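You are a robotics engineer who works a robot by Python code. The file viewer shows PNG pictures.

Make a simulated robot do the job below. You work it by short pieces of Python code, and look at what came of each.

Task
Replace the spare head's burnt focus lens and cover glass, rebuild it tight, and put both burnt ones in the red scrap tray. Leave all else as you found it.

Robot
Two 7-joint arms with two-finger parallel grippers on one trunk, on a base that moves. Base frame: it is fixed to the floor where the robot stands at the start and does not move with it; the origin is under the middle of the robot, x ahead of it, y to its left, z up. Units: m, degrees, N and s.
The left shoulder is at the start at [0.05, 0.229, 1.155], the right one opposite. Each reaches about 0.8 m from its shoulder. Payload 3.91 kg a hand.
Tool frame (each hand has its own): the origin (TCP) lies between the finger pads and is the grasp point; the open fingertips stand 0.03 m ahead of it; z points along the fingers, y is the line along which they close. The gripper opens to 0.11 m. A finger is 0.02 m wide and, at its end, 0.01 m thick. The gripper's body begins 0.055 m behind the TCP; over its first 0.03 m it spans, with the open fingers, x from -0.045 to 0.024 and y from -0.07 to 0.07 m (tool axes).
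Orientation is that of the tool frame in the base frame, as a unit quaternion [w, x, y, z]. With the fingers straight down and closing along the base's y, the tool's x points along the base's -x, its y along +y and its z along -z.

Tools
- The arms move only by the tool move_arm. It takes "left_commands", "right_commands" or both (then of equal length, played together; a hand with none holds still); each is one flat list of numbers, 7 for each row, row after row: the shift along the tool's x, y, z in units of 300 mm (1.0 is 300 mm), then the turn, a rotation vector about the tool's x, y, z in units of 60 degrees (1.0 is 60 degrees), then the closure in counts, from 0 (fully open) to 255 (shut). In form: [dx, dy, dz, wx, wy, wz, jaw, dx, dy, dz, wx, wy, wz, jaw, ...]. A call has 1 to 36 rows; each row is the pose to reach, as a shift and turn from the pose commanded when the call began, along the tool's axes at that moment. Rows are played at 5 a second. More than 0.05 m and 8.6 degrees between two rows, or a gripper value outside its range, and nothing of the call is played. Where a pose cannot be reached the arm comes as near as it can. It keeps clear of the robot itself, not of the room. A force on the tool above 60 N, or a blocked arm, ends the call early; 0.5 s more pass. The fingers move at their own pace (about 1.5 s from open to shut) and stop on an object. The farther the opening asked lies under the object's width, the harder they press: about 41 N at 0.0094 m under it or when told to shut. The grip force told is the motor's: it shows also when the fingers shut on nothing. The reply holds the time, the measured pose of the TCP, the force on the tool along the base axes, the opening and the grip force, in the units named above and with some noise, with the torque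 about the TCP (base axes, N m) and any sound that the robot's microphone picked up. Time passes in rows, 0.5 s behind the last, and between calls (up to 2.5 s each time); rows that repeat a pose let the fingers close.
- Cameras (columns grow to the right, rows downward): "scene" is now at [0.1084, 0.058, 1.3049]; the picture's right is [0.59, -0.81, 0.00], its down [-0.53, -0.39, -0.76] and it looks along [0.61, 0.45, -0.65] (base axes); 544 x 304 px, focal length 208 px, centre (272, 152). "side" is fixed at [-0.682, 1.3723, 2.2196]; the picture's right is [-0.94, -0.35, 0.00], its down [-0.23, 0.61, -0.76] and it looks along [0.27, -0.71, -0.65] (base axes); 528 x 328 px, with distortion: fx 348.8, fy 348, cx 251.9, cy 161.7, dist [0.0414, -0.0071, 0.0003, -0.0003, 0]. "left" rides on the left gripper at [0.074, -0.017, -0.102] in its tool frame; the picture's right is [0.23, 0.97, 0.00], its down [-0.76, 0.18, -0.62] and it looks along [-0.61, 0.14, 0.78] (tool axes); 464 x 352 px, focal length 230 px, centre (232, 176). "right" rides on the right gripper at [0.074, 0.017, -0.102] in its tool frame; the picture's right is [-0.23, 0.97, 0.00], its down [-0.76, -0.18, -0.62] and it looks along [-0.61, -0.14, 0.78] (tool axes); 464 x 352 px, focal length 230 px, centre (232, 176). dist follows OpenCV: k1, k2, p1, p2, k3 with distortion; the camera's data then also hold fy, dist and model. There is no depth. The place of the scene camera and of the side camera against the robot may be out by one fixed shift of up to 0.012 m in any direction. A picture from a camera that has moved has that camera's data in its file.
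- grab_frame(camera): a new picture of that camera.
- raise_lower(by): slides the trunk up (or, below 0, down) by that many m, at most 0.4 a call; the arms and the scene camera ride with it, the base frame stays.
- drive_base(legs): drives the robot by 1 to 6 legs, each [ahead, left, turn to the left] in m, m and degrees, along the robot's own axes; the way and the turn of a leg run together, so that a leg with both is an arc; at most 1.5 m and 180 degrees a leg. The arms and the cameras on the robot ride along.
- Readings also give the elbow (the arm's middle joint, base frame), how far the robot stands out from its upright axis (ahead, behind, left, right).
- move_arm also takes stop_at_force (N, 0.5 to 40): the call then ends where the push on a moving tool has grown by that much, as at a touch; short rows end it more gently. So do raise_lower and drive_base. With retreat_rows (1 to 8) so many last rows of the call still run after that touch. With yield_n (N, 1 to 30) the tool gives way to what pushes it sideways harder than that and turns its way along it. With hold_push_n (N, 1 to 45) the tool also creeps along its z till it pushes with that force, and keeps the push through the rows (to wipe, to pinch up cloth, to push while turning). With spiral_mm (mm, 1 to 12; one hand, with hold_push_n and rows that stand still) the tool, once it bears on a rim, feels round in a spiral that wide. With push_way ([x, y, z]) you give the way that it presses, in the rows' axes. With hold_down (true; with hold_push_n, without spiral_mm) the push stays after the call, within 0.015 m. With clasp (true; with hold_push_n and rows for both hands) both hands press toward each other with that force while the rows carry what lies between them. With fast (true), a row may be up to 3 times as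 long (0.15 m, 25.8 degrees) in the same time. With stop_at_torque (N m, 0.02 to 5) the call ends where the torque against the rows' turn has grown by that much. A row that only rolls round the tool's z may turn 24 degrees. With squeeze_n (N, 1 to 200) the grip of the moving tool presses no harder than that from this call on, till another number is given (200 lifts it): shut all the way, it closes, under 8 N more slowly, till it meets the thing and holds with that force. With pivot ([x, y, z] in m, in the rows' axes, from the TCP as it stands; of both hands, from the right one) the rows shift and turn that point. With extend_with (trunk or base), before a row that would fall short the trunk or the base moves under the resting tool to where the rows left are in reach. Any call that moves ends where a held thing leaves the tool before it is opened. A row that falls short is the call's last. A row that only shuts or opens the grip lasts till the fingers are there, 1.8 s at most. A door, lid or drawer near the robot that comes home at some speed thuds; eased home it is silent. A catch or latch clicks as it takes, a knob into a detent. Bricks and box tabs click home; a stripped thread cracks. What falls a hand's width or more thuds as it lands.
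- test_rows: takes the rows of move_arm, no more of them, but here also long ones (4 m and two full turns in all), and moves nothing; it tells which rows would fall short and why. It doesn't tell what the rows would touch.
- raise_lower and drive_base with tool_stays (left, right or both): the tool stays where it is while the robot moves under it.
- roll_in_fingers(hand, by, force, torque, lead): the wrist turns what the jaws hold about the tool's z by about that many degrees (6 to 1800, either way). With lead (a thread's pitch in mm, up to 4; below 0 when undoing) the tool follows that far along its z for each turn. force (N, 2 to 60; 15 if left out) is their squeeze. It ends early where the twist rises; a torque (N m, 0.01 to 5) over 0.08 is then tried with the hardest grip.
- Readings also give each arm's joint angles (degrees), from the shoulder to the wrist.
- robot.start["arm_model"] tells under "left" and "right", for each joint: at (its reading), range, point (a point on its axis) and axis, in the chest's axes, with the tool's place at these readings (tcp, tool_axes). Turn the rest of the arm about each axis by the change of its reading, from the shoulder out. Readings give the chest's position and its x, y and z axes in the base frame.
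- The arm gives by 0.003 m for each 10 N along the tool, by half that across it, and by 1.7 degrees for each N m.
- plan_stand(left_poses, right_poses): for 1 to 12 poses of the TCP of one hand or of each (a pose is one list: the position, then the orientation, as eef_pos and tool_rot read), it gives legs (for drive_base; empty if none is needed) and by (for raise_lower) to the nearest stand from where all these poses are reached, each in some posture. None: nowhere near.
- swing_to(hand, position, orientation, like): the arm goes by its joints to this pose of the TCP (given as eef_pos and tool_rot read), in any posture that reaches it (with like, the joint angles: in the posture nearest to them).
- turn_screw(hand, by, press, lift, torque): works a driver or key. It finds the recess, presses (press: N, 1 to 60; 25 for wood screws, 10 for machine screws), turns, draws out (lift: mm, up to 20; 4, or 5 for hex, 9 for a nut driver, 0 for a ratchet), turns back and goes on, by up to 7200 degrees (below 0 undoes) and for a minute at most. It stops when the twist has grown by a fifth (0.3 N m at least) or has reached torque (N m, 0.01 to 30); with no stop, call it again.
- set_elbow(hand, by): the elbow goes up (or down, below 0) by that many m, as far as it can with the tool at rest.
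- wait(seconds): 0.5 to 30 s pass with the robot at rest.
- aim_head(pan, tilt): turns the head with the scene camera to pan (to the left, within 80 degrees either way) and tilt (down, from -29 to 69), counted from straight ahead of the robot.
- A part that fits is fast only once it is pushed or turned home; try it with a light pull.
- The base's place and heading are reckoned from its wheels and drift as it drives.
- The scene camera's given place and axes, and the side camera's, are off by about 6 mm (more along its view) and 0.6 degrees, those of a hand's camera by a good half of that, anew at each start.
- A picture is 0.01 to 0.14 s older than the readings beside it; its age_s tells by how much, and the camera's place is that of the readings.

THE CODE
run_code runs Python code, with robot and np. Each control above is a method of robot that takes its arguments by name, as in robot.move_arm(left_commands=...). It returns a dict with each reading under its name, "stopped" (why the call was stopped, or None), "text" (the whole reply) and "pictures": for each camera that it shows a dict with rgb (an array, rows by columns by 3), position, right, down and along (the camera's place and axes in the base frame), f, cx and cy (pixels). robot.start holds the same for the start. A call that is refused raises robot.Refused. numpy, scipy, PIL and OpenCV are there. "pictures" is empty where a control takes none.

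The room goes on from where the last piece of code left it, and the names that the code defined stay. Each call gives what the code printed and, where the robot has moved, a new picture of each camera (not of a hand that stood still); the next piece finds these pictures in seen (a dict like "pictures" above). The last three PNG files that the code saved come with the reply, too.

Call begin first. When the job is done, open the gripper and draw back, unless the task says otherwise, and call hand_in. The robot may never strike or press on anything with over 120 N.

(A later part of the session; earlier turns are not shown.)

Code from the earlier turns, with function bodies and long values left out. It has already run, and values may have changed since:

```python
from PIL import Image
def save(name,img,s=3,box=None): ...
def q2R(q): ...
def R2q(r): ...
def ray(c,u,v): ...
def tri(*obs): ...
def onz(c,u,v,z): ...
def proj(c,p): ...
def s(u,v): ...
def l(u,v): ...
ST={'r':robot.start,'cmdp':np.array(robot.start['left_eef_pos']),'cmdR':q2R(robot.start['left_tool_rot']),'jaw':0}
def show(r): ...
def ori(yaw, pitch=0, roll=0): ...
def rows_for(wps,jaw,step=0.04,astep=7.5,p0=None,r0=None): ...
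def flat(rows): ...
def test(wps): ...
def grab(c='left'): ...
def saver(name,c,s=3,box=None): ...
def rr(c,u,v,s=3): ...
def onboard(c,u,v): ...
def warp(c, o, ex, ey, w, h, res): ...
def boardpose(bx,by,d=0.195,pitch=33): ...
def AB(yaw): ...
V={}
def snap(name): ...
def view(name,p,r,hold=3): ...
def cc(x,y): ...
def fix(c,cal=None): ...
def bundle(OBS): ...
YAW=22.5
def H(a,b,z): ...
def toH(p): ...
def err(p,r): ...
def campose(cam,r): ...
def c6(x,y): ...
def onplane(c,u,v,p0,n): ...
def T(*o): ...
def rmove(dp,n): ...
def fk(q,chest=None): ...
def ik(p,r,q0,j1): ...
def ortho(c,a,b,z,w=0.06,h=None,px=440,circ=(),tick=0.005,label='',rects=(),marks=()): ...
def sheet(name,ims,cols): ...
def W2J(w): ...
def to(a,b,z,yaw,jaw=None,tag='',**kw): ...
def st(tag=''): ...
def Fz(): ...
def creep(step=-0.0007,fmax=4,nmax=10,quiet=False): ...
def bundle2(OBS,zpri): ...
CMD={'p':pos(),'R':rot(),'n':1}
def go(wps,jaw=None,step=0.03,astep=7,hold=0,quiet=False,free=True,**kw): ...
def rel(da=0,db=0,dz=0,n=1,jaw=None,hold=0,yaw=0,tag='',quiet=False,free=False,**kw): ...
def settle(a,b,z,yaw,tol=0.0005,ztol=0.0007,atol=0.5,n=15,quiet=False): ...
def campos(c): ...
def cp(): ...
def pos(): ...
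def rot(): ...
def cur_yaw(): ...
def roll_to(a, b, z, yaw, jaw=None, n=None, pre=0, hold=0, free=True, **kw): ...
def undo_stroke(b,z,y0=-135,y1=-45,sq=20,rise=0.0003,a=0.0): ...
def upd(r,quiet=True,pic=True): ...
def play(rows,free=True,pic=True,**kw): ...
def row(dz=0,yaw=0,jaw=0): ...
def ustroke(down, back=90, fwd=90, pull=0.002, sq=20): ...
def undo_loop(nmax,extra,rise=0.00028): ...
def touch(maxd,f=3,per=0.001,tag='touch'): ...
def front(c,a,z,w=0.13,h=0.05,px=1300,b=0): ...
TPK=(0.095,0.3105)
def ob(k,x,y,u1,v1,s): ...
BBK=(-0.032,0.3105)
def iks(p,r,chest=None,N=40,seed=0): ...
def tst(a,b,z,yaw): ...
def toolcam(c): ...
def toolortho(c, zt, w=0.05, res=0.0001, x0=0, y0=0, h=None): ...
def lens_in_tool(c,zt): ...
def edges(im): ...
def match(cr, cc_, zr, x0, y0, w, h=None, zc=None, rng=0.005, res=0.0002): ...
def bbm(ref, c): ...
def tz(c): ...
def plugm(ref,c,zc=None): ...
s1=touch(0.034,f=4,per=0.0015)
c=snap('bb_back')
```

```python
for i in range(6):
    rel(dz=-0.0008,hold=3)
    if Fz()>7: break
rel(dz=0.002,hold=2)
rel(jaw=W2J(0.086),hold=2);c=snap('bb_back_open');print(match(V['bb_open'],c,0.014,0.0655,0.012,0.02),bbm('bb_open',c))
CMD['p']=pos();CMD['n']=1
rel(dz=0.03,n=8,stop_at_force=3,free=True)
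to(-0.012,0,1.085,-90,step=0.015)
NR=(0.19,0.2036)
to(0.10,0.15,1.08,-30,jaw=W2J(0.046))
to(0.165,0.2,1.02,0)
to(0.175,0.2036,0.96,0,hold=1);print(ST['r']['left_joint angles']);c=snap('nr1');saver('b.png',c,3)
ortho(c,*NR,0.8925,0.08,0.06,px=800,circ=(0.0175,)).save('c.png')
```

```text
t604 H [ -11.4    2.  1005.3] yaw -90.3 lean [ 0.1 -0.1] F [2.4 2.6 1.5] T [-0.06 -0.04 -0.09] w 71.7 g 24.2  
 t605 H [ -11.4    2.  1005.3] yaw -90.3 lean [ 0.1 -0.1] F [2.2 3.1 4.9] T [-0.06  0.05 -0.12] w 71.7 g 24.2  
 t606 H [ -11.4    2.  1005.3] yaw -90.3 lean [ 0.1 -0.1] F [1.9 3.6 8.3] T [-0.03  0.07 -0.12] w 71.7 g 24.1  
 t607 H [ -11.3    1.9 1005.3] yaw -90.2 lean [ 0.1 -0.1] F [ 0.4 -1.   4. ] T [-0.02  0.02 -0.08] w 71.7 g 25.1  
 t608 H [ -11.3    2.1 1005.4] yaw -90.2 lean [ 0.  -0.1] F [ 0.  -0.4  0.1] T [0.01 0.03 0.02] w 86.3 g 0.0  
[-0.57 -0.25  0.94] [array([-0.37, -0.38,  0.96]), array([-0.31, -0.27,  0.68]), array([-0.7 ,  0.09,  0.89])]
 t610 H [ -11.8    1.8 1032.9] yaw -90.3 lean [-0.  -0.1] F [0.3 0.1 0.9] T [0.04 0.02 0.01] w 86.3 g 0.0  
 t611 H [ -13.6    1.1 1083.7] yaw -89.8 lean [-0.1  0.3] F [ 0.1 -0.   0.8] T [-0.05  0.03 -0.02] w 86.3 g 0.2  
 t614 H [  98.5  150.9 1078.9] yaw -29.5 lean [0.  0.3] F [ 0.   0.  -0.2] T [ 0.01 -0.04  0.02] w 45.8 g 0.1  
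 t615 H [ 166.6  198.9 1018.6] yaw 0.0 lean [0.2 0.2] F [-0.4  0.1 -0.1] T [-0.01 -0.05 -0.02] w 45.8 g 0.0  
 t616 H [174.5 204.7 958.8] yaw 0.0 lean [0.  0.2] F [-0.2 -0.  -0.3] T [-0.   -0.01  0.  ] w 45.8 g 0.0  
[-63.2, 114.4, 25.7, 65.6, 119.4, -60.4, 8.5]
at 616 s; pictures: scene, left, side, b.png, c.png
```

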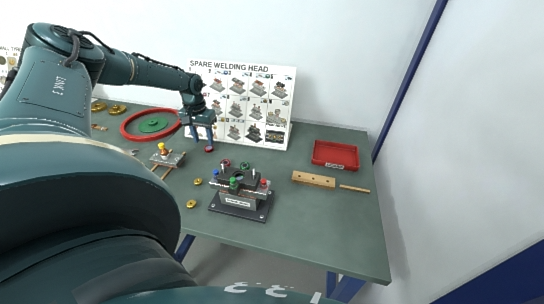

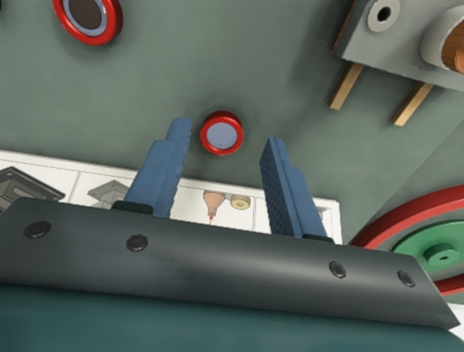

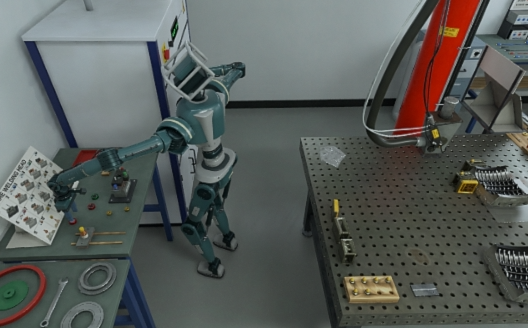

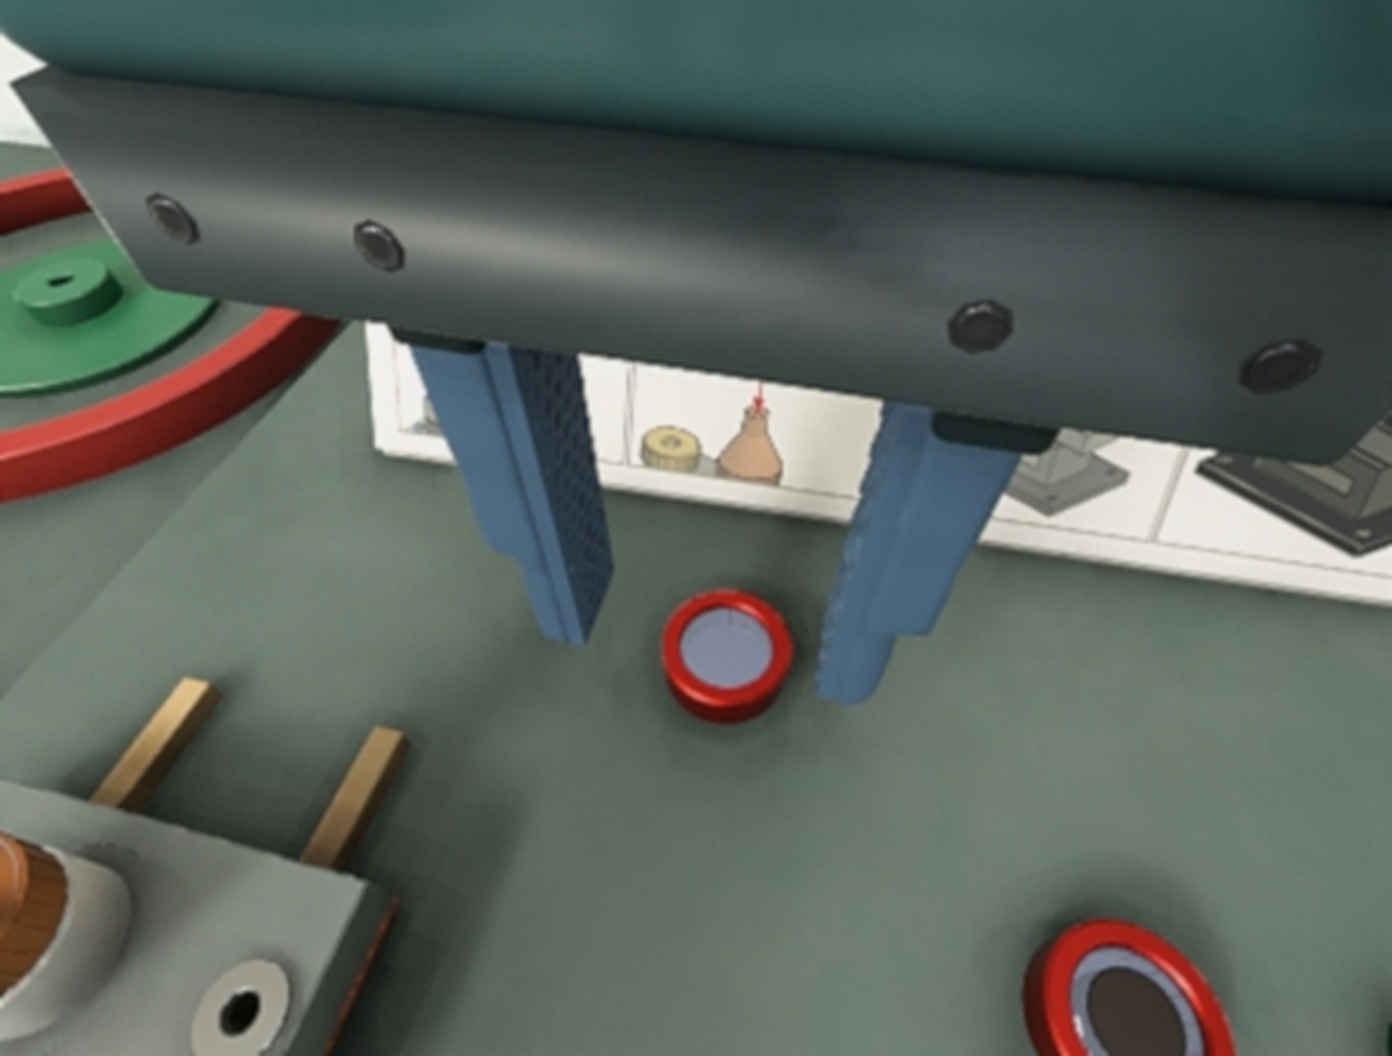

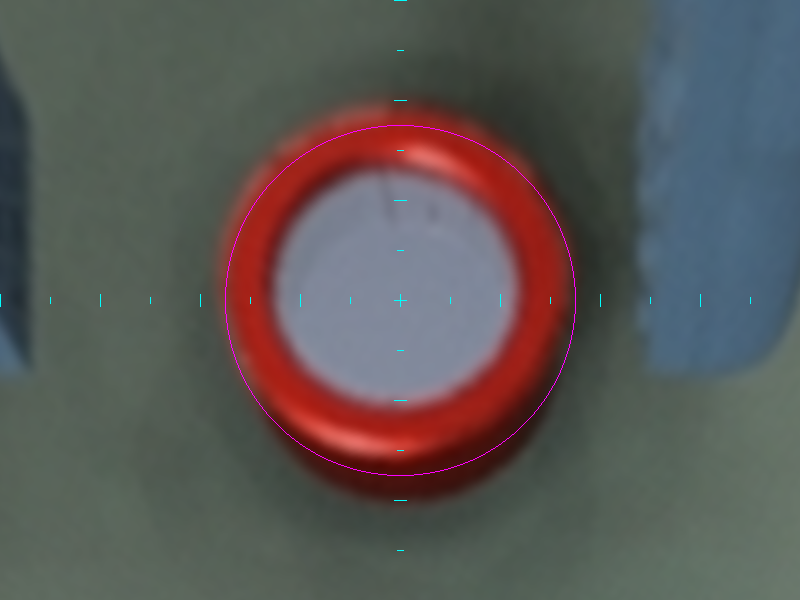

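```python
NR=(0.1912,0.2038)
tst(*NR,0.912,0)
to(*NR,0.935,0,step=0.008,hold=1,stop_at_force=4);print(ST['r']['left_joint angles'])
print(lens_in_tool(ST['c'],0.022+pos()[2]-0.915))
```

```text
left hand would fall short: row 2 (row 2: joint 1, 5 at its end (1 is at the shoulder); short by 0.018 m and 0.0 degrees; another posture of the arm reaches the last pose; with extend_with the robot looks for a place from which the rows are in reach)
 t618 H [188.8 204.7 937.7] yaw -0.1 lean [-0.1 -0. ] F [ 0.1 -0.  -0.6] T [-0.   -0.03  0.  ] w 45.8 g 0.0  
[-66.6, 132.9, -3.9, 58.1, 162.5, -49.4, -11.7]
[-2.04 -2.12 22.72]
at 618 s; pictures: scene, left, side
```

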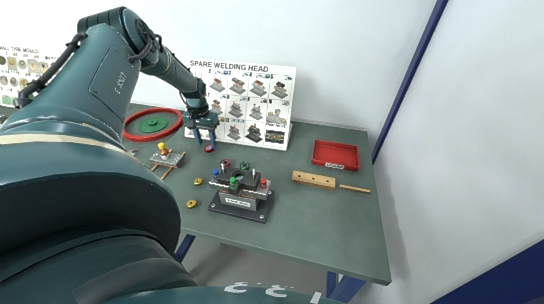

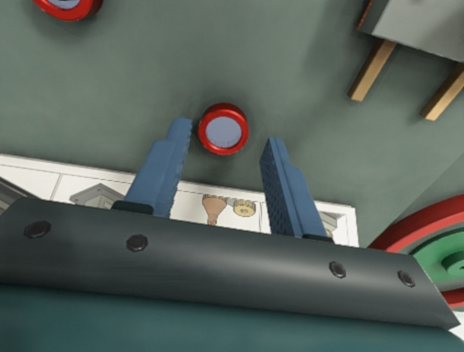

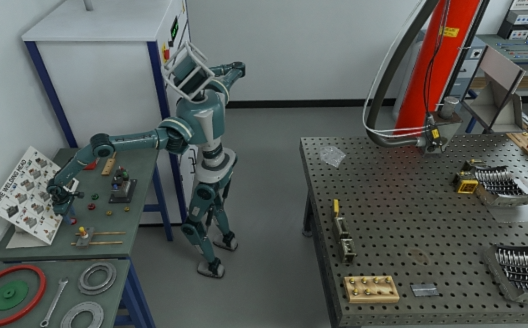

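```python
to(0.17,0.2038,0.99,0,step=0.012);print(ST['r']['left_joint angles'])
r=upd(robot.raise_lower(by=-0.09,tool_stays='left'));st();print(r['left_joint angles'],r['left_elbow']);CMD['p']=pos();CMD['R']=rot();CMD['n']=1
tst(*NR,0.908,0)
```

```text
t620 H [169.6 203.  992.5] yaw -0.1 lean [ 0.1 -0. ] F [0.9 1.  0.5] T [ 0.03 -0.01 -0.05] w 45.8 g 0.0  
[-49.9, 129.7, -7.1, 69.2, 149.7, -51.6, -3.9]
 t622 H [170.2 203.4 992.4] yaw -0.1 lean [-0.2 -0.1] F [-0.3  0.7  0.3] T [ 0.    0.   -0.02] w 45.8 g 0.0  
[-36.6, 133.1, -12.5, 70.2, 149.7, -61.3, -3.7] [0.2568, 0.4834, 1.3122]
every row is in reach
at 622 s; pictures: scene, right, left, side
```

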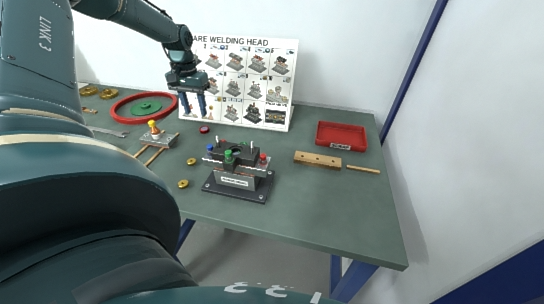

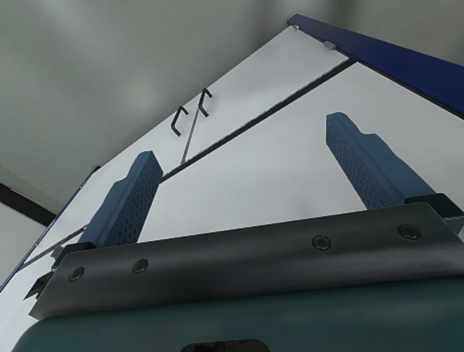

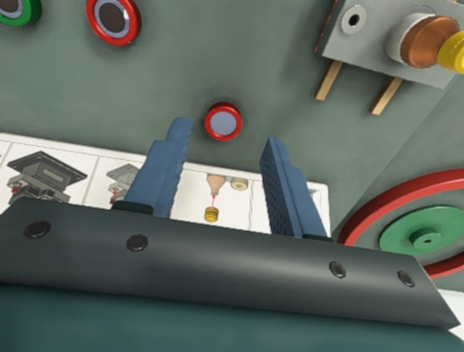

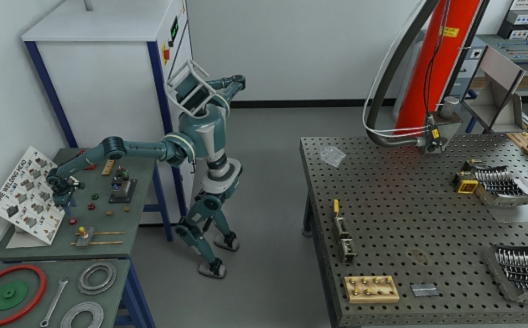

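```python
NR=(0.191,0.203)
to(*NR,0.935,0,step=0.008,hold=1,stop_at_force=4);print(ST['r']['left_joint angles'])
e=lens_in_tool(ST['c'],0.022+pos()[2]-0.915);print(e)
rel(da=-e[0]/1000*0.8,db=e[1]/1000*0.8,hold=1);print(lens_in_tool(ST['c'],0.022+pos()[2]-0.915))
rel(dz=0.915-pos()[2],n=6,hold=1,stop_at_force=3)
e=lens_in_tool(ST['c'],0.022);print(e)
sheet('a.png',[Image.fromarray(toolortho(c_,0.022,0.06)) for c_ in [V['or_open'],ST['c']]],2)
```

```text
t624 H [192.3 202.  934.8] yaw 0.0 lean [-0.2 -0.1] F [-0.2  0.1 -0.2] T [-0.03 -0.01 -0.01] w 45.8 g 0.0  
[-50.8, 126.7, 3.1, 62.2, 141.4, -61.1, -0.8]
[ 0.65  1.18 22.82]
 t625 H [190.7 203.1 934.1] yaw 0.0 lean [-0.  -0.1] F [-0.  -0.3  0.5] T [-0.05  0.04  0.03] w 45.8 g 0.0  
[-0.61  0.06 22.64]
 t627 H [189.4 205.  915.1] yaw 0.0 lean [-0.1 -0.1] F [-0.3  0.5 -0.3] T [-0.01 -0.01  0.02] w 45.8 g 0.3  
[-1.06 -1.15 22.67]
at 627 s; pictures: scene, left, side, a.png
```

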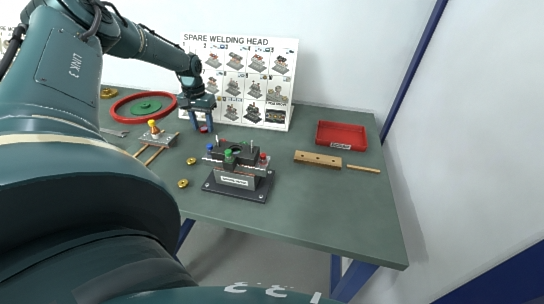

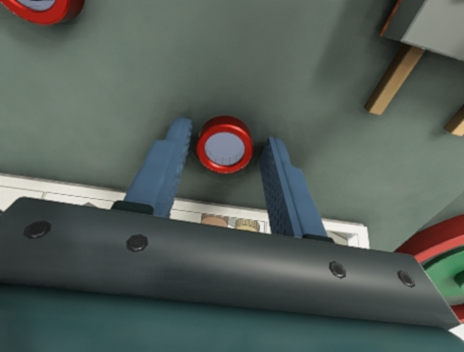

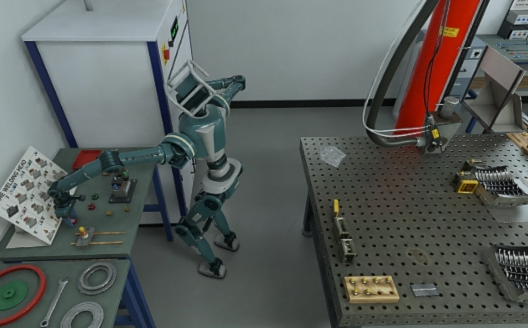

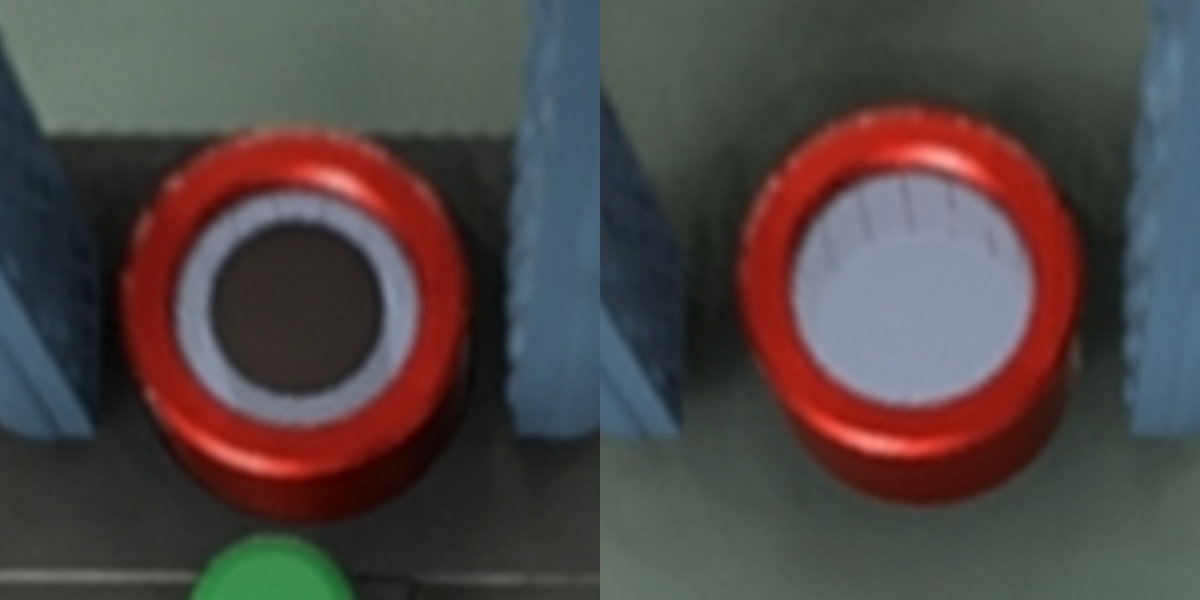

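```python
rel(da=0.0012,db=-0.001,hold=1);print(lens_in_tool(ST['c'],0.022))
rel(jaw=255,hold=2,squeeze_n=12,tag='grip');print(lens_in_tool(ST['c'],0.022))
rel(dz=0.02,n=4,free=True)
to(0.15,0.19,1.03,0,step=0.02)
r=upd(robot.raise_lower(by=0.09,tool_stays='left'));st();CMD['p']=pos();CMD['R']=rot();CMD['n']=1
to(0.12,0.16,1.09,0)
to(0.0,0.0,1.09,0,hold=1);print(ST['r']['left_joint angles'],ST['r']['left_elbow'],lens_in_tool(ST['c'],0.022))
```

```text
t627 H [190.  204.2 914.3] yaw 0.0 lean [-0.1 -0.1] F [-0.4 -0.2  0.4] T [0. 0. 0.] w 45.8 g 0.0  
[-1.66 -0.05 22.91]
grip t629 H [190.2 204.1 914.4] yaw 0.0 lean [-0.  -0.1] F [-1.3  0.2 -0.2] T [-0.01  0.02 -0.03] w 33.0 g 7.7  
[-1.36  0.38 23.08]
 t630 H [191.6 203.6 934.3] yaw -0.0 lean [-0.2 -0.1] F [-0.3 -0.3  0.1] T [0.01 0.03 0.01] w 33.0 g 7.8  
 t632 H [ 148.5  188.8 1029.1] yaw -0.1 lean [-0.1 -0. ] F [-0.1  0.1 -1.2] T [-0.01  0.    0.02] w 33.0 g 7.3  
 t634 H [ 148.2  187.9 1027.9] yaw 0.0 lean [0.4 0. ] F [ 0.4  0.3 -0.3] T [-0.01 -0.01  0.03] w 33.0 g 7.4  
 t635 H [ 117.8  160.7 1090.7] yaw 0.2 lean [-0.1  0.2] F [ 0.4 -0.1 -0.7] T [ 0.02 -0.05 -0.02] w 33.0 g 8.3  
 t637 H [   0.    -1.2 1088.2] yaw 0.2 lean [-0.   0.3] F [0.4 0.2 0.4] T [ 0.02 -0.02  0.  ] w 33.0 g 7.7  
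[-16.4, 132.3, 3.7, 124.4, 118.7, -56.4, 56.1] [0.1934, 0.487, 1.4374] [-1.37  0.38 23.02]
at 637 s; pictures: scene, right, left, side
```

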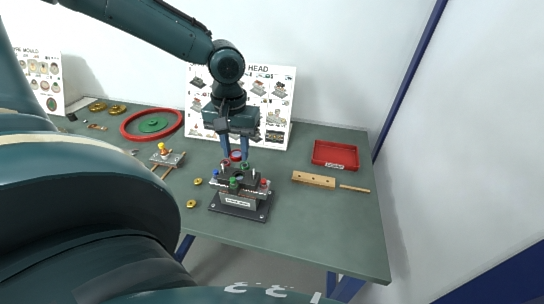

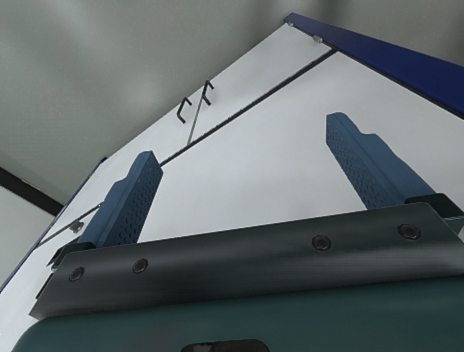

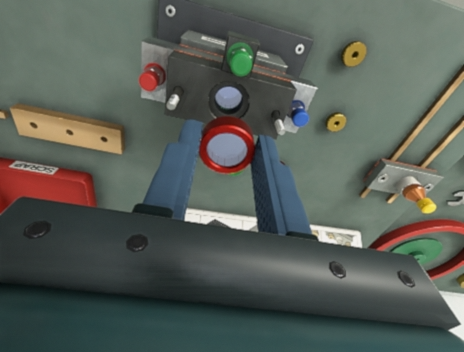

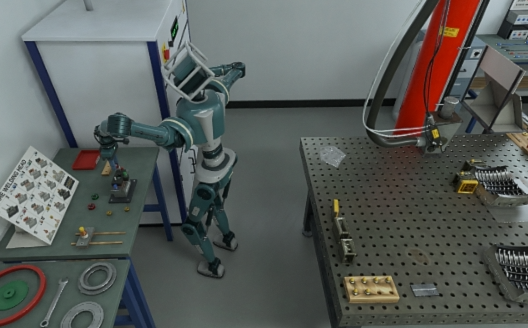

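```python
upd(robot.set_elbow(hand='left',by=-0.08));st();print(ST['r']['left_joint angles']);CMD['p']=pos();CMD['R']=rot();CMD['n']=1
to(-0.0012,0,1.065,0,step=0.008,hold=1)
to(-0.0012,0,1.035,0,step=0.005,hold=1,stop_at_force=3)
def front_m(ref,c,zc=None):
    zr=tz(V[ref]);zc=pos()[2] if zc is None else zc;a0=toH(V[ref]['tp'])[0]
    return [match(V[ref],c,zr-z,x+a0,y,w,zc=zc-z) for z,x,y,w in ((1.018,0.036,0,0.018),(0.992,0,0.0665,0.02),(0.992,0,-0.0665,0.02),(0.8935,0.042,0.072,0.016),(0.8935,0.042,-0.072,0.016))]
print(front_m('or_up2',ST['c']));print(front_m('or_grip',ST['c']));print(lens_in_tool(ST['c'],0.022))
```

```text
t638 H [   0.6    0.7 1087.6] yaw 0.3 lean [-0.2  0.2] F [ 0.6 -0.6  0.9] T [ 0.02  0.   -0.01] w 33.0 g 7.7  
[-23.7, 113.5, 20.6, 124.2, 105.6, -74.5, 63.9]
 t639 H [   0.2   -0.6 1065.6] yaw -0.4 lean [ 0.  -0.3] F [-0.3 -0.5 -0.7] T [ 0.    0.01 -0.01] w 33.0 g 7.1  
 t641 H [   0.7   -0.1 1037.6] yaw -0.3 lean [ 0.  -0.3] F [-0.2  0.5 -0.7] T [-0.02  0.01  0.01] w 33.0 g 7.5  
[array([-0.15,  0.06,  0.96]), array([-0.11,  0.24,  0.98]), array([-1.05, -0.34,  0.98]), array([0.3 , 0.21, 0.97]), array([-0.65, -0.23,  0.98])]
[array([-0.57, -0.26,  0.85]), array([-0.6 ,  0.26,  0.95]), array([-1.6 , -0.59,  0.91]), array([0.06, 0.13, 0.98]), array([-0.95, -0.27,  0.97])]
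[-1.34  0.37 23.01]
at 641 s; pictures: scene, left, side
```

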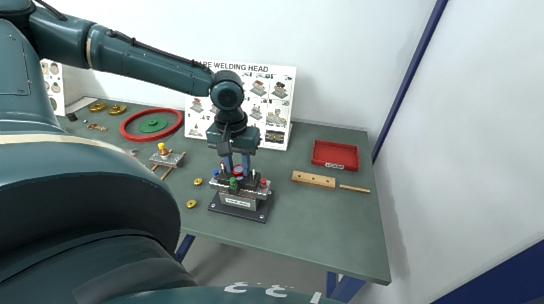

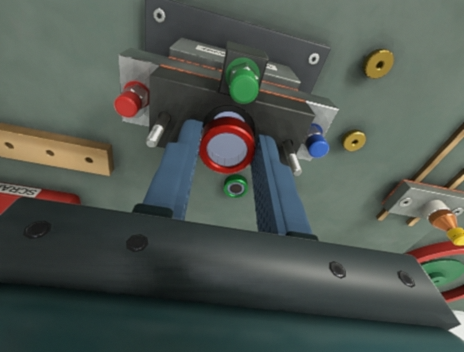

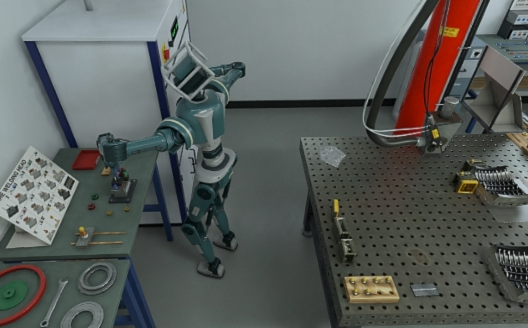

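```python
rel(da=-0.0012,dz=-0.003,hold=1);print(front_m('or_grip',ST['c']))
print(touch(0.014,f=2.5,per=0.0007))
for i in range(3):
    rel(dz=-0.0005,hold=3)
    if Fz()>2.5: break
c=snap('nr_seat');print(lens_in_tool(c,0.022),front_m('or_grip',c))
sheet('a.png',[Image.fromarray(toolortho(c_,0.031,0.14,0.0002,h=0.12,x0=0.01)) for c_ in [V['or_grip'],c]],2)
```

```text
t641 H [  -0.2   -0.5 1032.5] yaw -0.3 lean [-0.1  0.2] F [0.1 0.9 0.2] T [ 0.02 -0.01  0.01] w 33.0 g 7.3  
[array([-1.88, -0.03,  0.93]), array([-1.6 , -0.22,  0.97]), array([-3.15, -0.2 ,  0.97]), array([-1.64, -1.  ,  0.98]), array([-2.94, -0.82,  0.98])]
touch t644 H [  -1.8   -0.1 1026.6] yaw -0.3 lean [-0.2  0.2] F [ 0.1  0.5 -0.4] T [ 0.01 -0.02 -0.04] w 33.0 g 7.8 stopped in row 14 (left hand): FORCE 
True
 t646 H [  -1.5   -0.4 1025.6] yaw -0.2 lean [-0.1  0.1] F [0.7 0.8 0.4] T [0.04 0.01 0.  ] w 33.0 g 7.1  
 t646 H [  -1.5   -0.4 1025.6] yaw -0.3 lean [-0.1  0.2] F [ 0.   1.4 -0.6] T [ 0.02 -0.03  0.01] w 33.0 g 7.8  
 t647 H [  -0.9   -0.3 1025.9] yaw -0.3 lean [0.  0.2] F [2.3 1.2 0. ] T [ 0.02 -0.02  0.05] w 33.0 g 8.1  
[-1.25  0.39 23.13] [array([-2.55, -0.26,  0.94]), array([-2.4 , -0.34,  0.98]), array([-3.67, -0.48,  0.97]), array([-2.21, -0.98,  0.98]), array([-3.38, -1.15,  0.98])]
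at 647 s; pictures: scene, left, side, a.png
```

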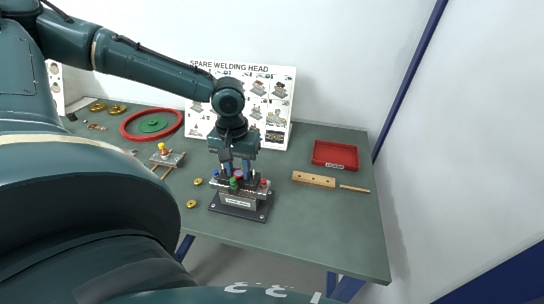

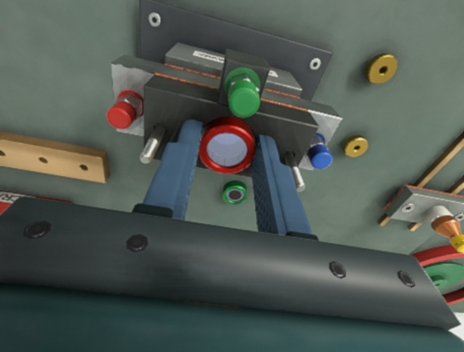

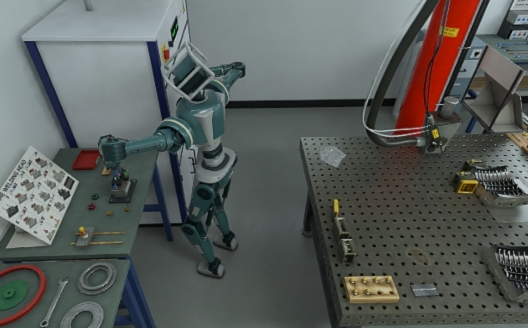

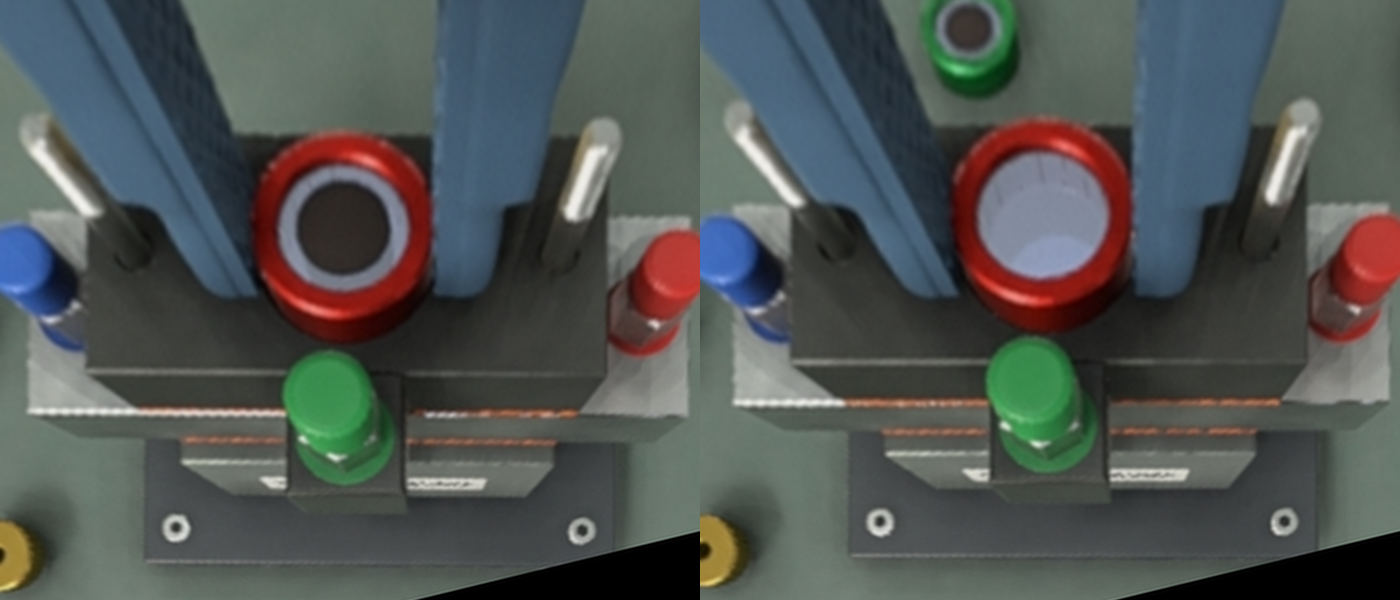

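```python
for i in range(6):
    rel(dz=-0.0005,hold=3)
    if Fz()>3.5: break
print(lens_in_tool(ST['c'],0.022),front_m('or_grip',ST['c']))
rel(dz=0.0007,hold=1)
rel(jaw=W2J(0.042),hold=2);print(lens_in_tool(ST['c'],0.022),front_m('or_open',ST['c']))
rel(dz=0.02,n=6,stop_at_force=3,free=True)
to(0,0,1.069,0,step=0.01,hold=1);c=snap('nr_done')
sheet('a.png',[Image.fromarray(toolortho(c_,tz(c_)-1.003,0.14,0.0002,h=0.12,x0=0.01)) for c_ in [V['or1'],c]],2)
print(front_m('or1',c),lens_in_tool(V['or1'],tz(V['or1'])-1.003),lens_in_tool(c,tz(c)-1.003))
```

```text
t648 H [  -2.1    0.3 1024.7] yaw -0.3 lean [-0.1  0.2] F [ 0.3 -0.1 -0.2] T [-0.01 -0.04  0.01] w 33.0 g 7.7  
 t649 H [  -1.3    0.2 1024.2] yaw -0.3 lean [0.  0.1] F [2.  1.1 1.8] T [-0.01 -0.05 -0.02] w 33.0 g 8.2  
 t650 H [  -1.3    0.2 1024.2] yaw -0.3 lean [0.  0.1] F [1.8 1.  1.9] T [ 0.05 -0.03 -0.03] w 33.0 g 7.5  
 t651 H [  -1.3    0.2 1024.2] yaw -0.3 lean [0.  0.1] F [2.7 1.  2.4] T [ 0.01 -0.07 -0.04] w 33.0 g 8.3  
 t652 H [  -1.6    0.7 1024.8] yaw -0.4 lean [0.  0.1] F [ 0.7 -1.2  3.1] T [-0.04 -0.03 -0.02] w 33.0 g 7.4  
 t653 H [  -1.6    0.7 1024.8] yaw -0.4 lean [-0.   0.2] F [0.7 0.  5.6] T [ 0.   -0.02  0.  ] w 33.0 g 8.3  
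[-1.28  0.4  23.14] [array([-2.67, -0.42,  0.93]), array([-2.68, -0.21,  0.97]), array([-3.88, -0.83,  0.96]), array([-2.41, -0.84,  0.97]), array([-3.43, -1.2 ,  0.98])]
 t653 H [  -1.5    0.6 1024.8] yaw -0.4 lean [-0.   0.2] F [0.3 0.5 4.9] T [ 0.01  0.01 -0.01] w 33.0 g 7.7  
 t655 H [  -1.3    0.9 1024.2] yaw -0.2 lean [-0.1  0.1] F [0.2 0.5 1.3] T [-0.   -0.03  0.  ] w 41.9 g 0.1  
[-1.29  0.32 23.05] [array([-2.18, -0.4 ,  0.94]), array([-1.95, -0.38,  0.97]), array([-3.3 , -0.1 ,  0.96]), array([-2.18, -0.97,  0.98]), array([-3.4 , -0.79,  0.96])]
 t656 H [  -2.     0.1 1043.5] yaw -0.2 lean [-0.1  0.2] F [ 0.2 -0.1  0.2] T [ 0.01 -0.    0.  ] w 41.9 g 0.0  
 t657 H [   0.7   -1.  1069.3] yaw 0.2 lean [-0.1  0.1] F [0.2 0.  0.8] T [-0.03 -0.03  0.01] w 41.9 g 0.1  
[array([1.85, 3.43, 0.9 ]), array([0.84, 3.69, 0.97]), array([1.93, 2.8 , 0.94]), array([1.32, 4.19, 0.98]), array([2.46, 3.49, 0.96])] [-0.75 -1.55 22.54] [ 1.78  1.63 22.86]
at 657 s; pictures: scene, left, side, a.png
```

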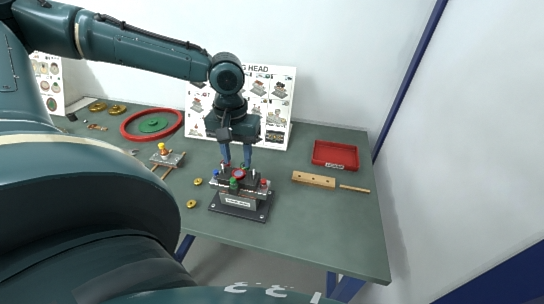

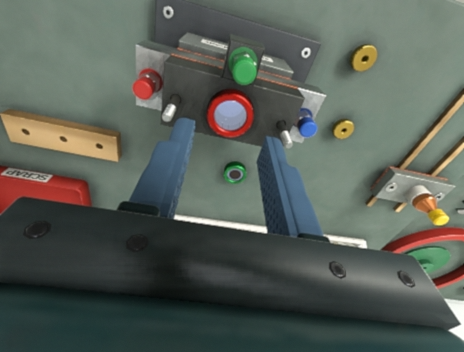

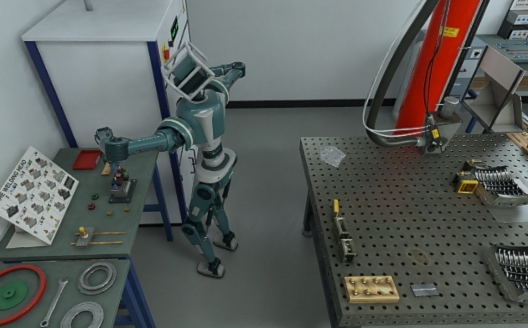

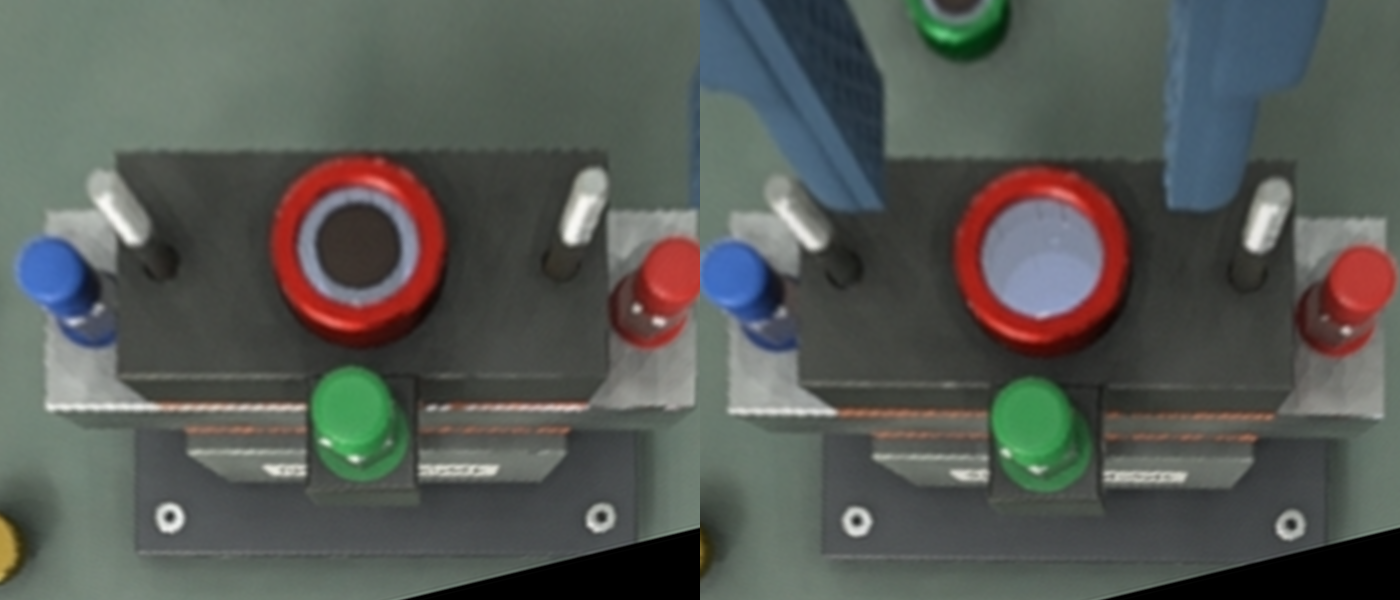

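```python
to(0,0,1.085,0)
to(0.095,0.3108,1.06,0,jaw=0,hold=2)
to(0.095,0.3108,0.985,0,step=0.02,hold=1);print(ST['r']['left_joint angles'])
to(0.0948,0.3108,0.945,0,step=0.008,hold=1,stop_at_force=3)
def tpm(ref,c,dz=0):
    # top face lies 17 mm ahead of the TCP when held
    return [match(V[ref],c,z,x,y,w,h,zc=z+dz) for z,x,y,w,h in ((0.015,0,0.042,0.017,0.02),(0.015,0,-0.042,0.017,0.02),(0.017,0.022,0.047,0.016,0.012),(0.017,0.022,-0.047,0.016,0.012),(0.017,0.008,0,0.03,0.016))]
print(tpm('tp_rel',ST['c'],pos()[2]-0.921))
sheet('a.png',[Image.fromarray(toolortho(c_,z_,0.14,0.0002,h=0.10,x0=0.0)) for c_,z_ in [(V['tp_rel'],0.017),(ST['c'],0.017+pos()[2]-0.921)]],2)
```

```text
t658 H [   0.5   -1.  1083. ] yaw 0.2 lean [ 0.4 -0.2] F [-0.6 -0.6 -0.4] T [-0.01  0.05 -0.02] w 41.9 g 0.1  
 t661 H [  93.   311.7 1059.2] yaw 0.2 lean [ 0.1 -0.2] F [-0.5  0.2 -0.3] T [-0.01 -0.03  0.  ] w 109.7 g 0.0  
 t662 H [ 94.5 311.3 985. ] yaw 0.2 lean [ 0.1 -0.2] F [ 0.8 -0.4  0. ] T [-0.02 -0.   -0.02] w 109.7 g 0.0  
[-27.6, 79.3, 28.6, 74.5, 80.9, -88.0, 2.4]
 t664 H [ 93.3 312.5 944.2] yaw 0.2 lean [ 0.1 -0.2] F [-1.4  0.5  0.1] T [-0.01 -0.01  0.03] w 109.7 g 0.0  
[array([0.28, 0.39, 0.96]), array([0.36, 1.06, 0.96]), array([0.11, 0.15, 0.94]), array([0.23, 1.31, 0.93]), array([ 2.17, -0.47,  0.61])]
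at 664 s; pictures: scene, left, side, a.png
```

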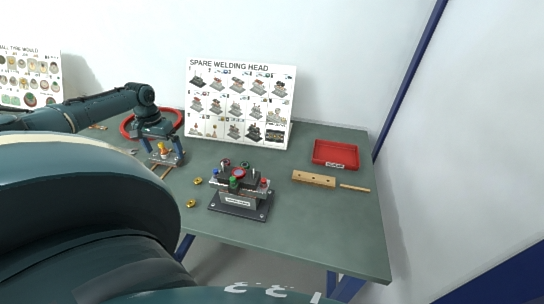

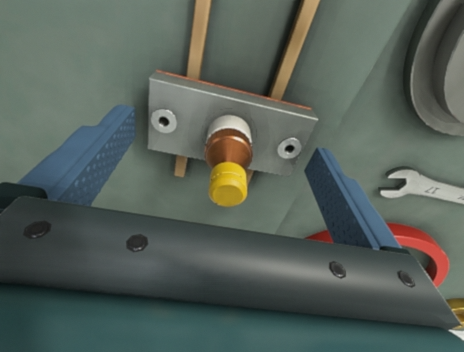

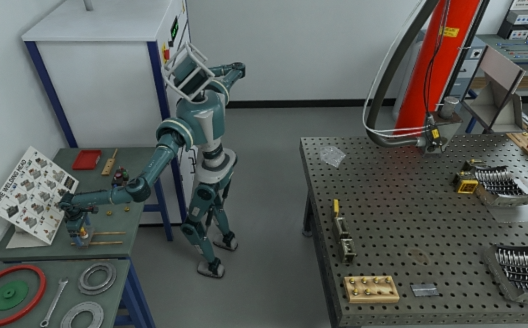

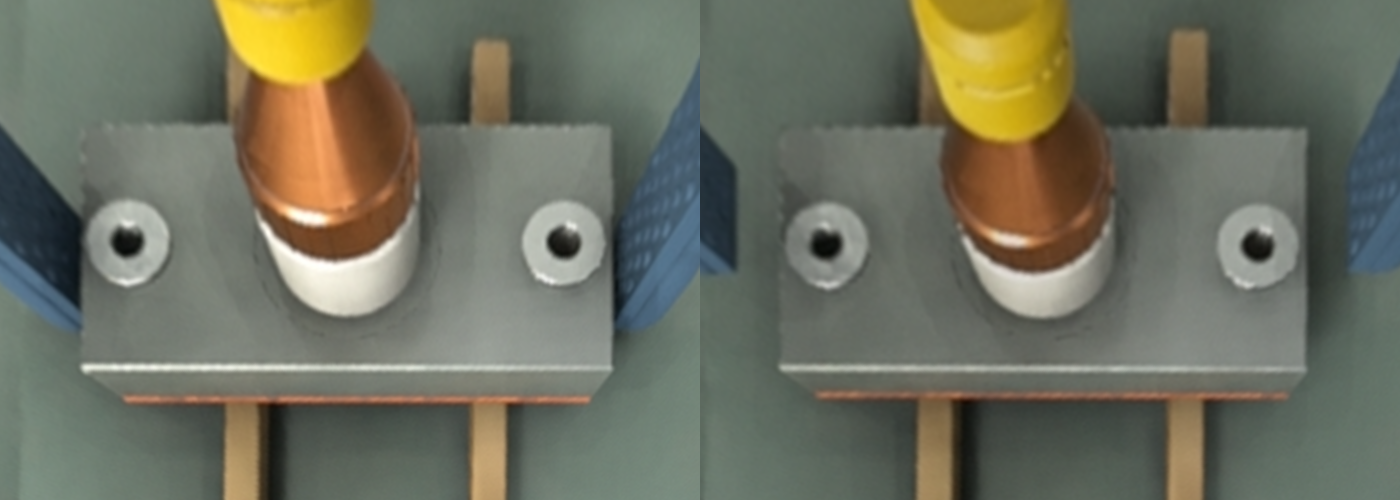

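```python
rel(db=0.001,hold=1,quiet=True)
rel(dz=0.9215-toH(CMD['p'])[2],n=12,hold=1,stop_at_force=3)
print(tpm('tp_up8',ST['c']))
if not ST['r']['stopped']:
    rel(jaw=255,hold=2,squeeze_n=30,tag='grip');print(tpm('tp_up8',ST['c']))
    rel(dz=0.012,n=6,hold=2,free=True);upd(robot.wait(seconds=2));print(tpm('tp_up8',ST['c']))
    c=snap('tp_re')
    sheet('a.png',[Image.fromarray(toolortho(c_,0.017,0.14,0.0002,h=0.10,x0=0.0)) for c_ in [V['tp_up8'],c]],2)
```

```text
t668 H [ 95.4 311.3 921.2] yaw 0.2 lean [-0.  -0.3] F [0.2 0.  0. ] T [0.02 0.02 0.03] w 109.7 g 0.1  
[array([1.05, 0.14, 0.94]), array([ 1.2 , -0.13,  0.94]), array([ 1.14, -0.24,  0.86]), array([1.23, 0.2 , 0.51]), array([ 1.31, -0.07,  0.97])]
grip t669 H [ 95.3 311.3 921.1] yaw 0.2 lean [-0.  -0.3] F [-0.  -0.1 -0.9] T [-0.04 -0.    0.01] w 103.5 g 24.4  
[array([1.04, 0.17, 0.95]), array([ 1.18, -0.09,  0.93]), array([ 1.14, -0.25,  0.84]), array([1.23, 0.17, 0.53]), array([1.29, 0.08, 0.96])]
 t671 H [ 94.2 313.1 933.9] yaw 0.1 lean [ 0.1 -0.3] F [ 0.3  0.1 -3.6] T [-0.03 -0.01  0.03] w 103.5 g 25.1  
[array([1.03, 0.16, 0.95]), array([ 1.19, -0.09,  0.93]), array([ 1.14, -0.27,  0.85]), array([1.23, 0.24, 0.56]), array([1.28, 0.08, 0.97])]
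at 673 s; pictures: scene, left, side, a.png
```

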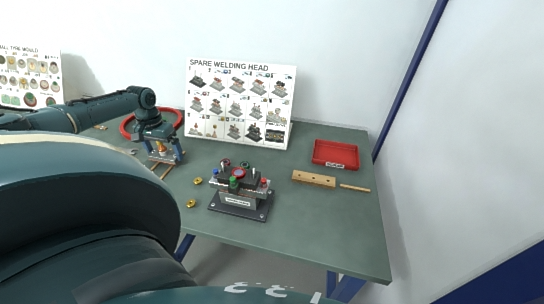

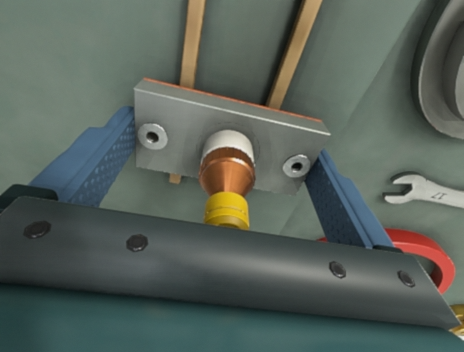

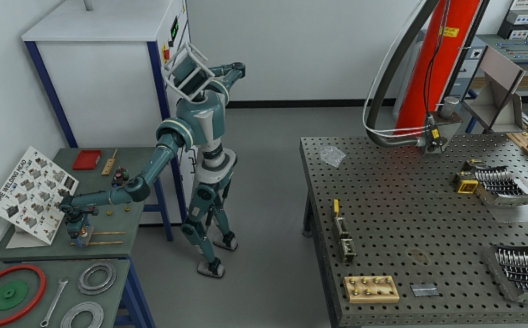

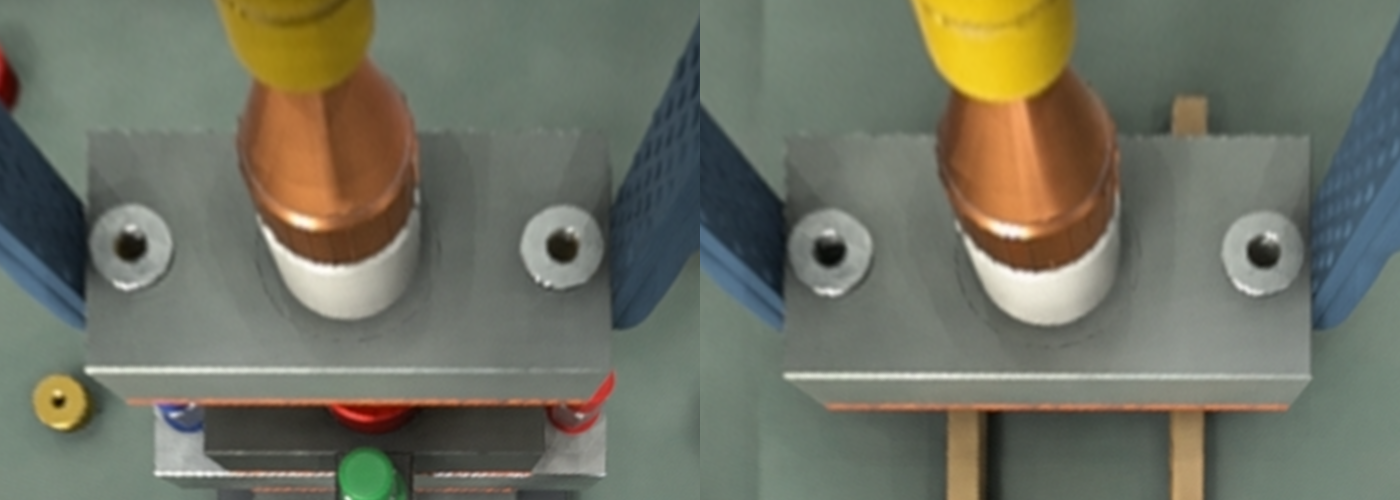

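```python
go([(H(*TPK,0.96),ori(YAW)),(H(0.08,0.27,0.99),ori(YAW)),(H(0.04,0.17,1.085),ori(YAW)),(H(0.002,0.01,1.085),ori(YAW)),(H(0.0018,0.0005,1.083),ori(YAW))],step=0.012,hold=1)
to(0.0018,0.0005,1.068,0,step=0.004,hold=1,stop_at_force=3)
def front_t(ref,c,zc=None):
    zr=tz(V[ref]);zc=pos()[2] if zc is None else zc;a0=toH(V[ref]['tp'])[0]
    return [match(V[ref],c,zr-z,x+a0,y,w,zc=zc-z) for z,x,y,w in ((1.018,0.036,0,0.016),(0.9675,0.024,0.077,0.012),(0.9675,0.024,-0.077,0.012),(0.8935,0.042,0.072,0.016),(0.8935,0.042,-0.072,0.016))]
for k in ['tp_grip','tp_up0','tp_up3','tp_up5','tp_up6','tp_up7']: print(k,*front_t(k,ST['c']))
print(tpm('tp_up8',ST['c']))
```

```text
t680 H [   0.5    0.6 1081.1] yaw 0.1 lean [ 0.  -0.1] F [ 0.5  0.2 -3.5] T [-0.03 -0.02 -0.02] w 103.5 g 23.9  
 t681 H [   2.5    0.3 1066.9] yaw 0.1 lean [ 0.1 -0.2] F [ 0.5  0.9 -3.3] T [-0.   -0.01 -0.01] w 103.5 g 24.7  
tp_grip [2.05 0.25 0.86] [ 1.25 -0.41  0.97] [1.83 0.75 0.82] [0.87 0.34 0.97] [1.5  0.89 0.87]
tp_up0 [ 2.31 -0.09  0.79] [ 1.37 -0.59  0.97] [2.15 0.63 0.87] [0.98 0.1  0.97] [1.56 0.66 0.79]
tp_up3 [2.34 0.52 0.92] [ 1.22 -0.24  0.98] [2.17 0.9  0.85] [0.59 0.25 0.98] [1.51 1.   0.94]
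tp_up5 [2.17 0.41 0.94] [1.07 0.28 0.97] [1.98 0.23 0.92] [0.78 0.7  0.98] [1.56 0.85 0.85]
tp_up6 [1.9  0.58 0.96] [1.04 0.3  0.98] [2.02 0.92 0.91] [0.75 0.84 0.98] [1.27 1.2  0.83]
tp_up7 [1.43 0.9  0.97] [0.55 1.06 0.97] [1.18 0.75 0.93] [0.39 1.46 0.99] [1.08 1.29 0.94]
[array([0.95, 0.15, 0.96]), array([ 1.16, -0.1 ,  0.95]), array([1.11, 0.3 , 0.96]), array([ 1.14, -0.43,  0.81]), array([1.2 , 0.05, 0.98])]
at 681 s; pictures: scene, left, side
```

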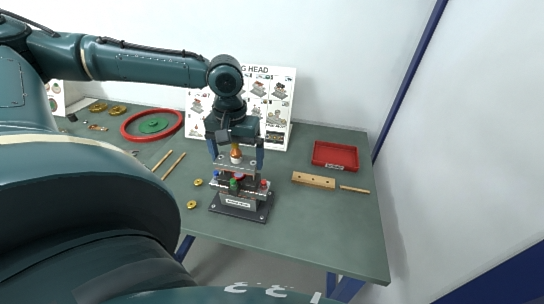

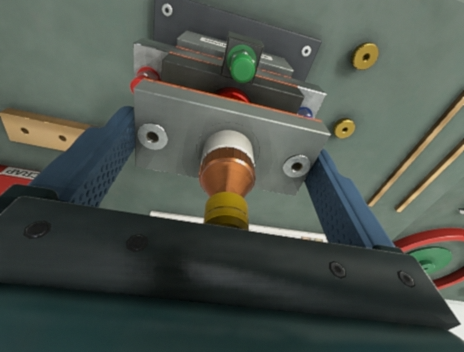

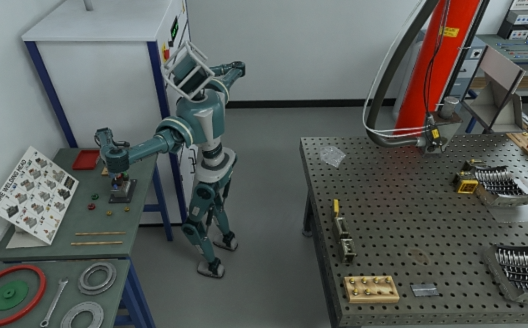

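```python
rel(da=-0.0003,db=0.0003,dz=-0.001,yaw=-0.2,hold=1)
s1=touch(0.019,f=4,per=0.0007)
print(*front_t('tp_up2',ST['c']));print(tpm('tp_up8',ST['c']))
def wash(c): return Image.fromarray(np.hstack([toolortho(c,0.016,0.03,0.0001,0.001,0.042),toolortho(c,0.016,0.03,0.0001,0.001,-0.042)]))
wash(ST['c']).save('a.png')
```

```text
t682 H [   1.8    1.8 1065.9] yaw -0.3 lean [ 0.  -0.2] F [-0.   0.4 -2.8] T [0.01 0.01 0.  ] w 103.5 g 24.5  
touch t688 H [   1.7    0.8 1048.3] yaw -0.3 lean [0.  0.2] F [-0.  -1.1 -3.8] T [-0.01  0.02  0.  ] w 103.5 g 24.4  
[ 2.32 -0.37  0.93] [ 1.67 -0.77  0.98] [ 0.96 -0.94  0.88] [ 1.22 -1.02  0.98] [ 0.95 -1.    0.96]
[array([0.95, 0.16, 0.96]), array([ 1.16, -0.08,  0.95]), array([1.09, 0.51, 0.9 ]), array([ 1.23, -0.24,  0.68]), array([1.2 , 0.07, 0.97])]
at 688 s; pictures: scene, left, side, a.png
```

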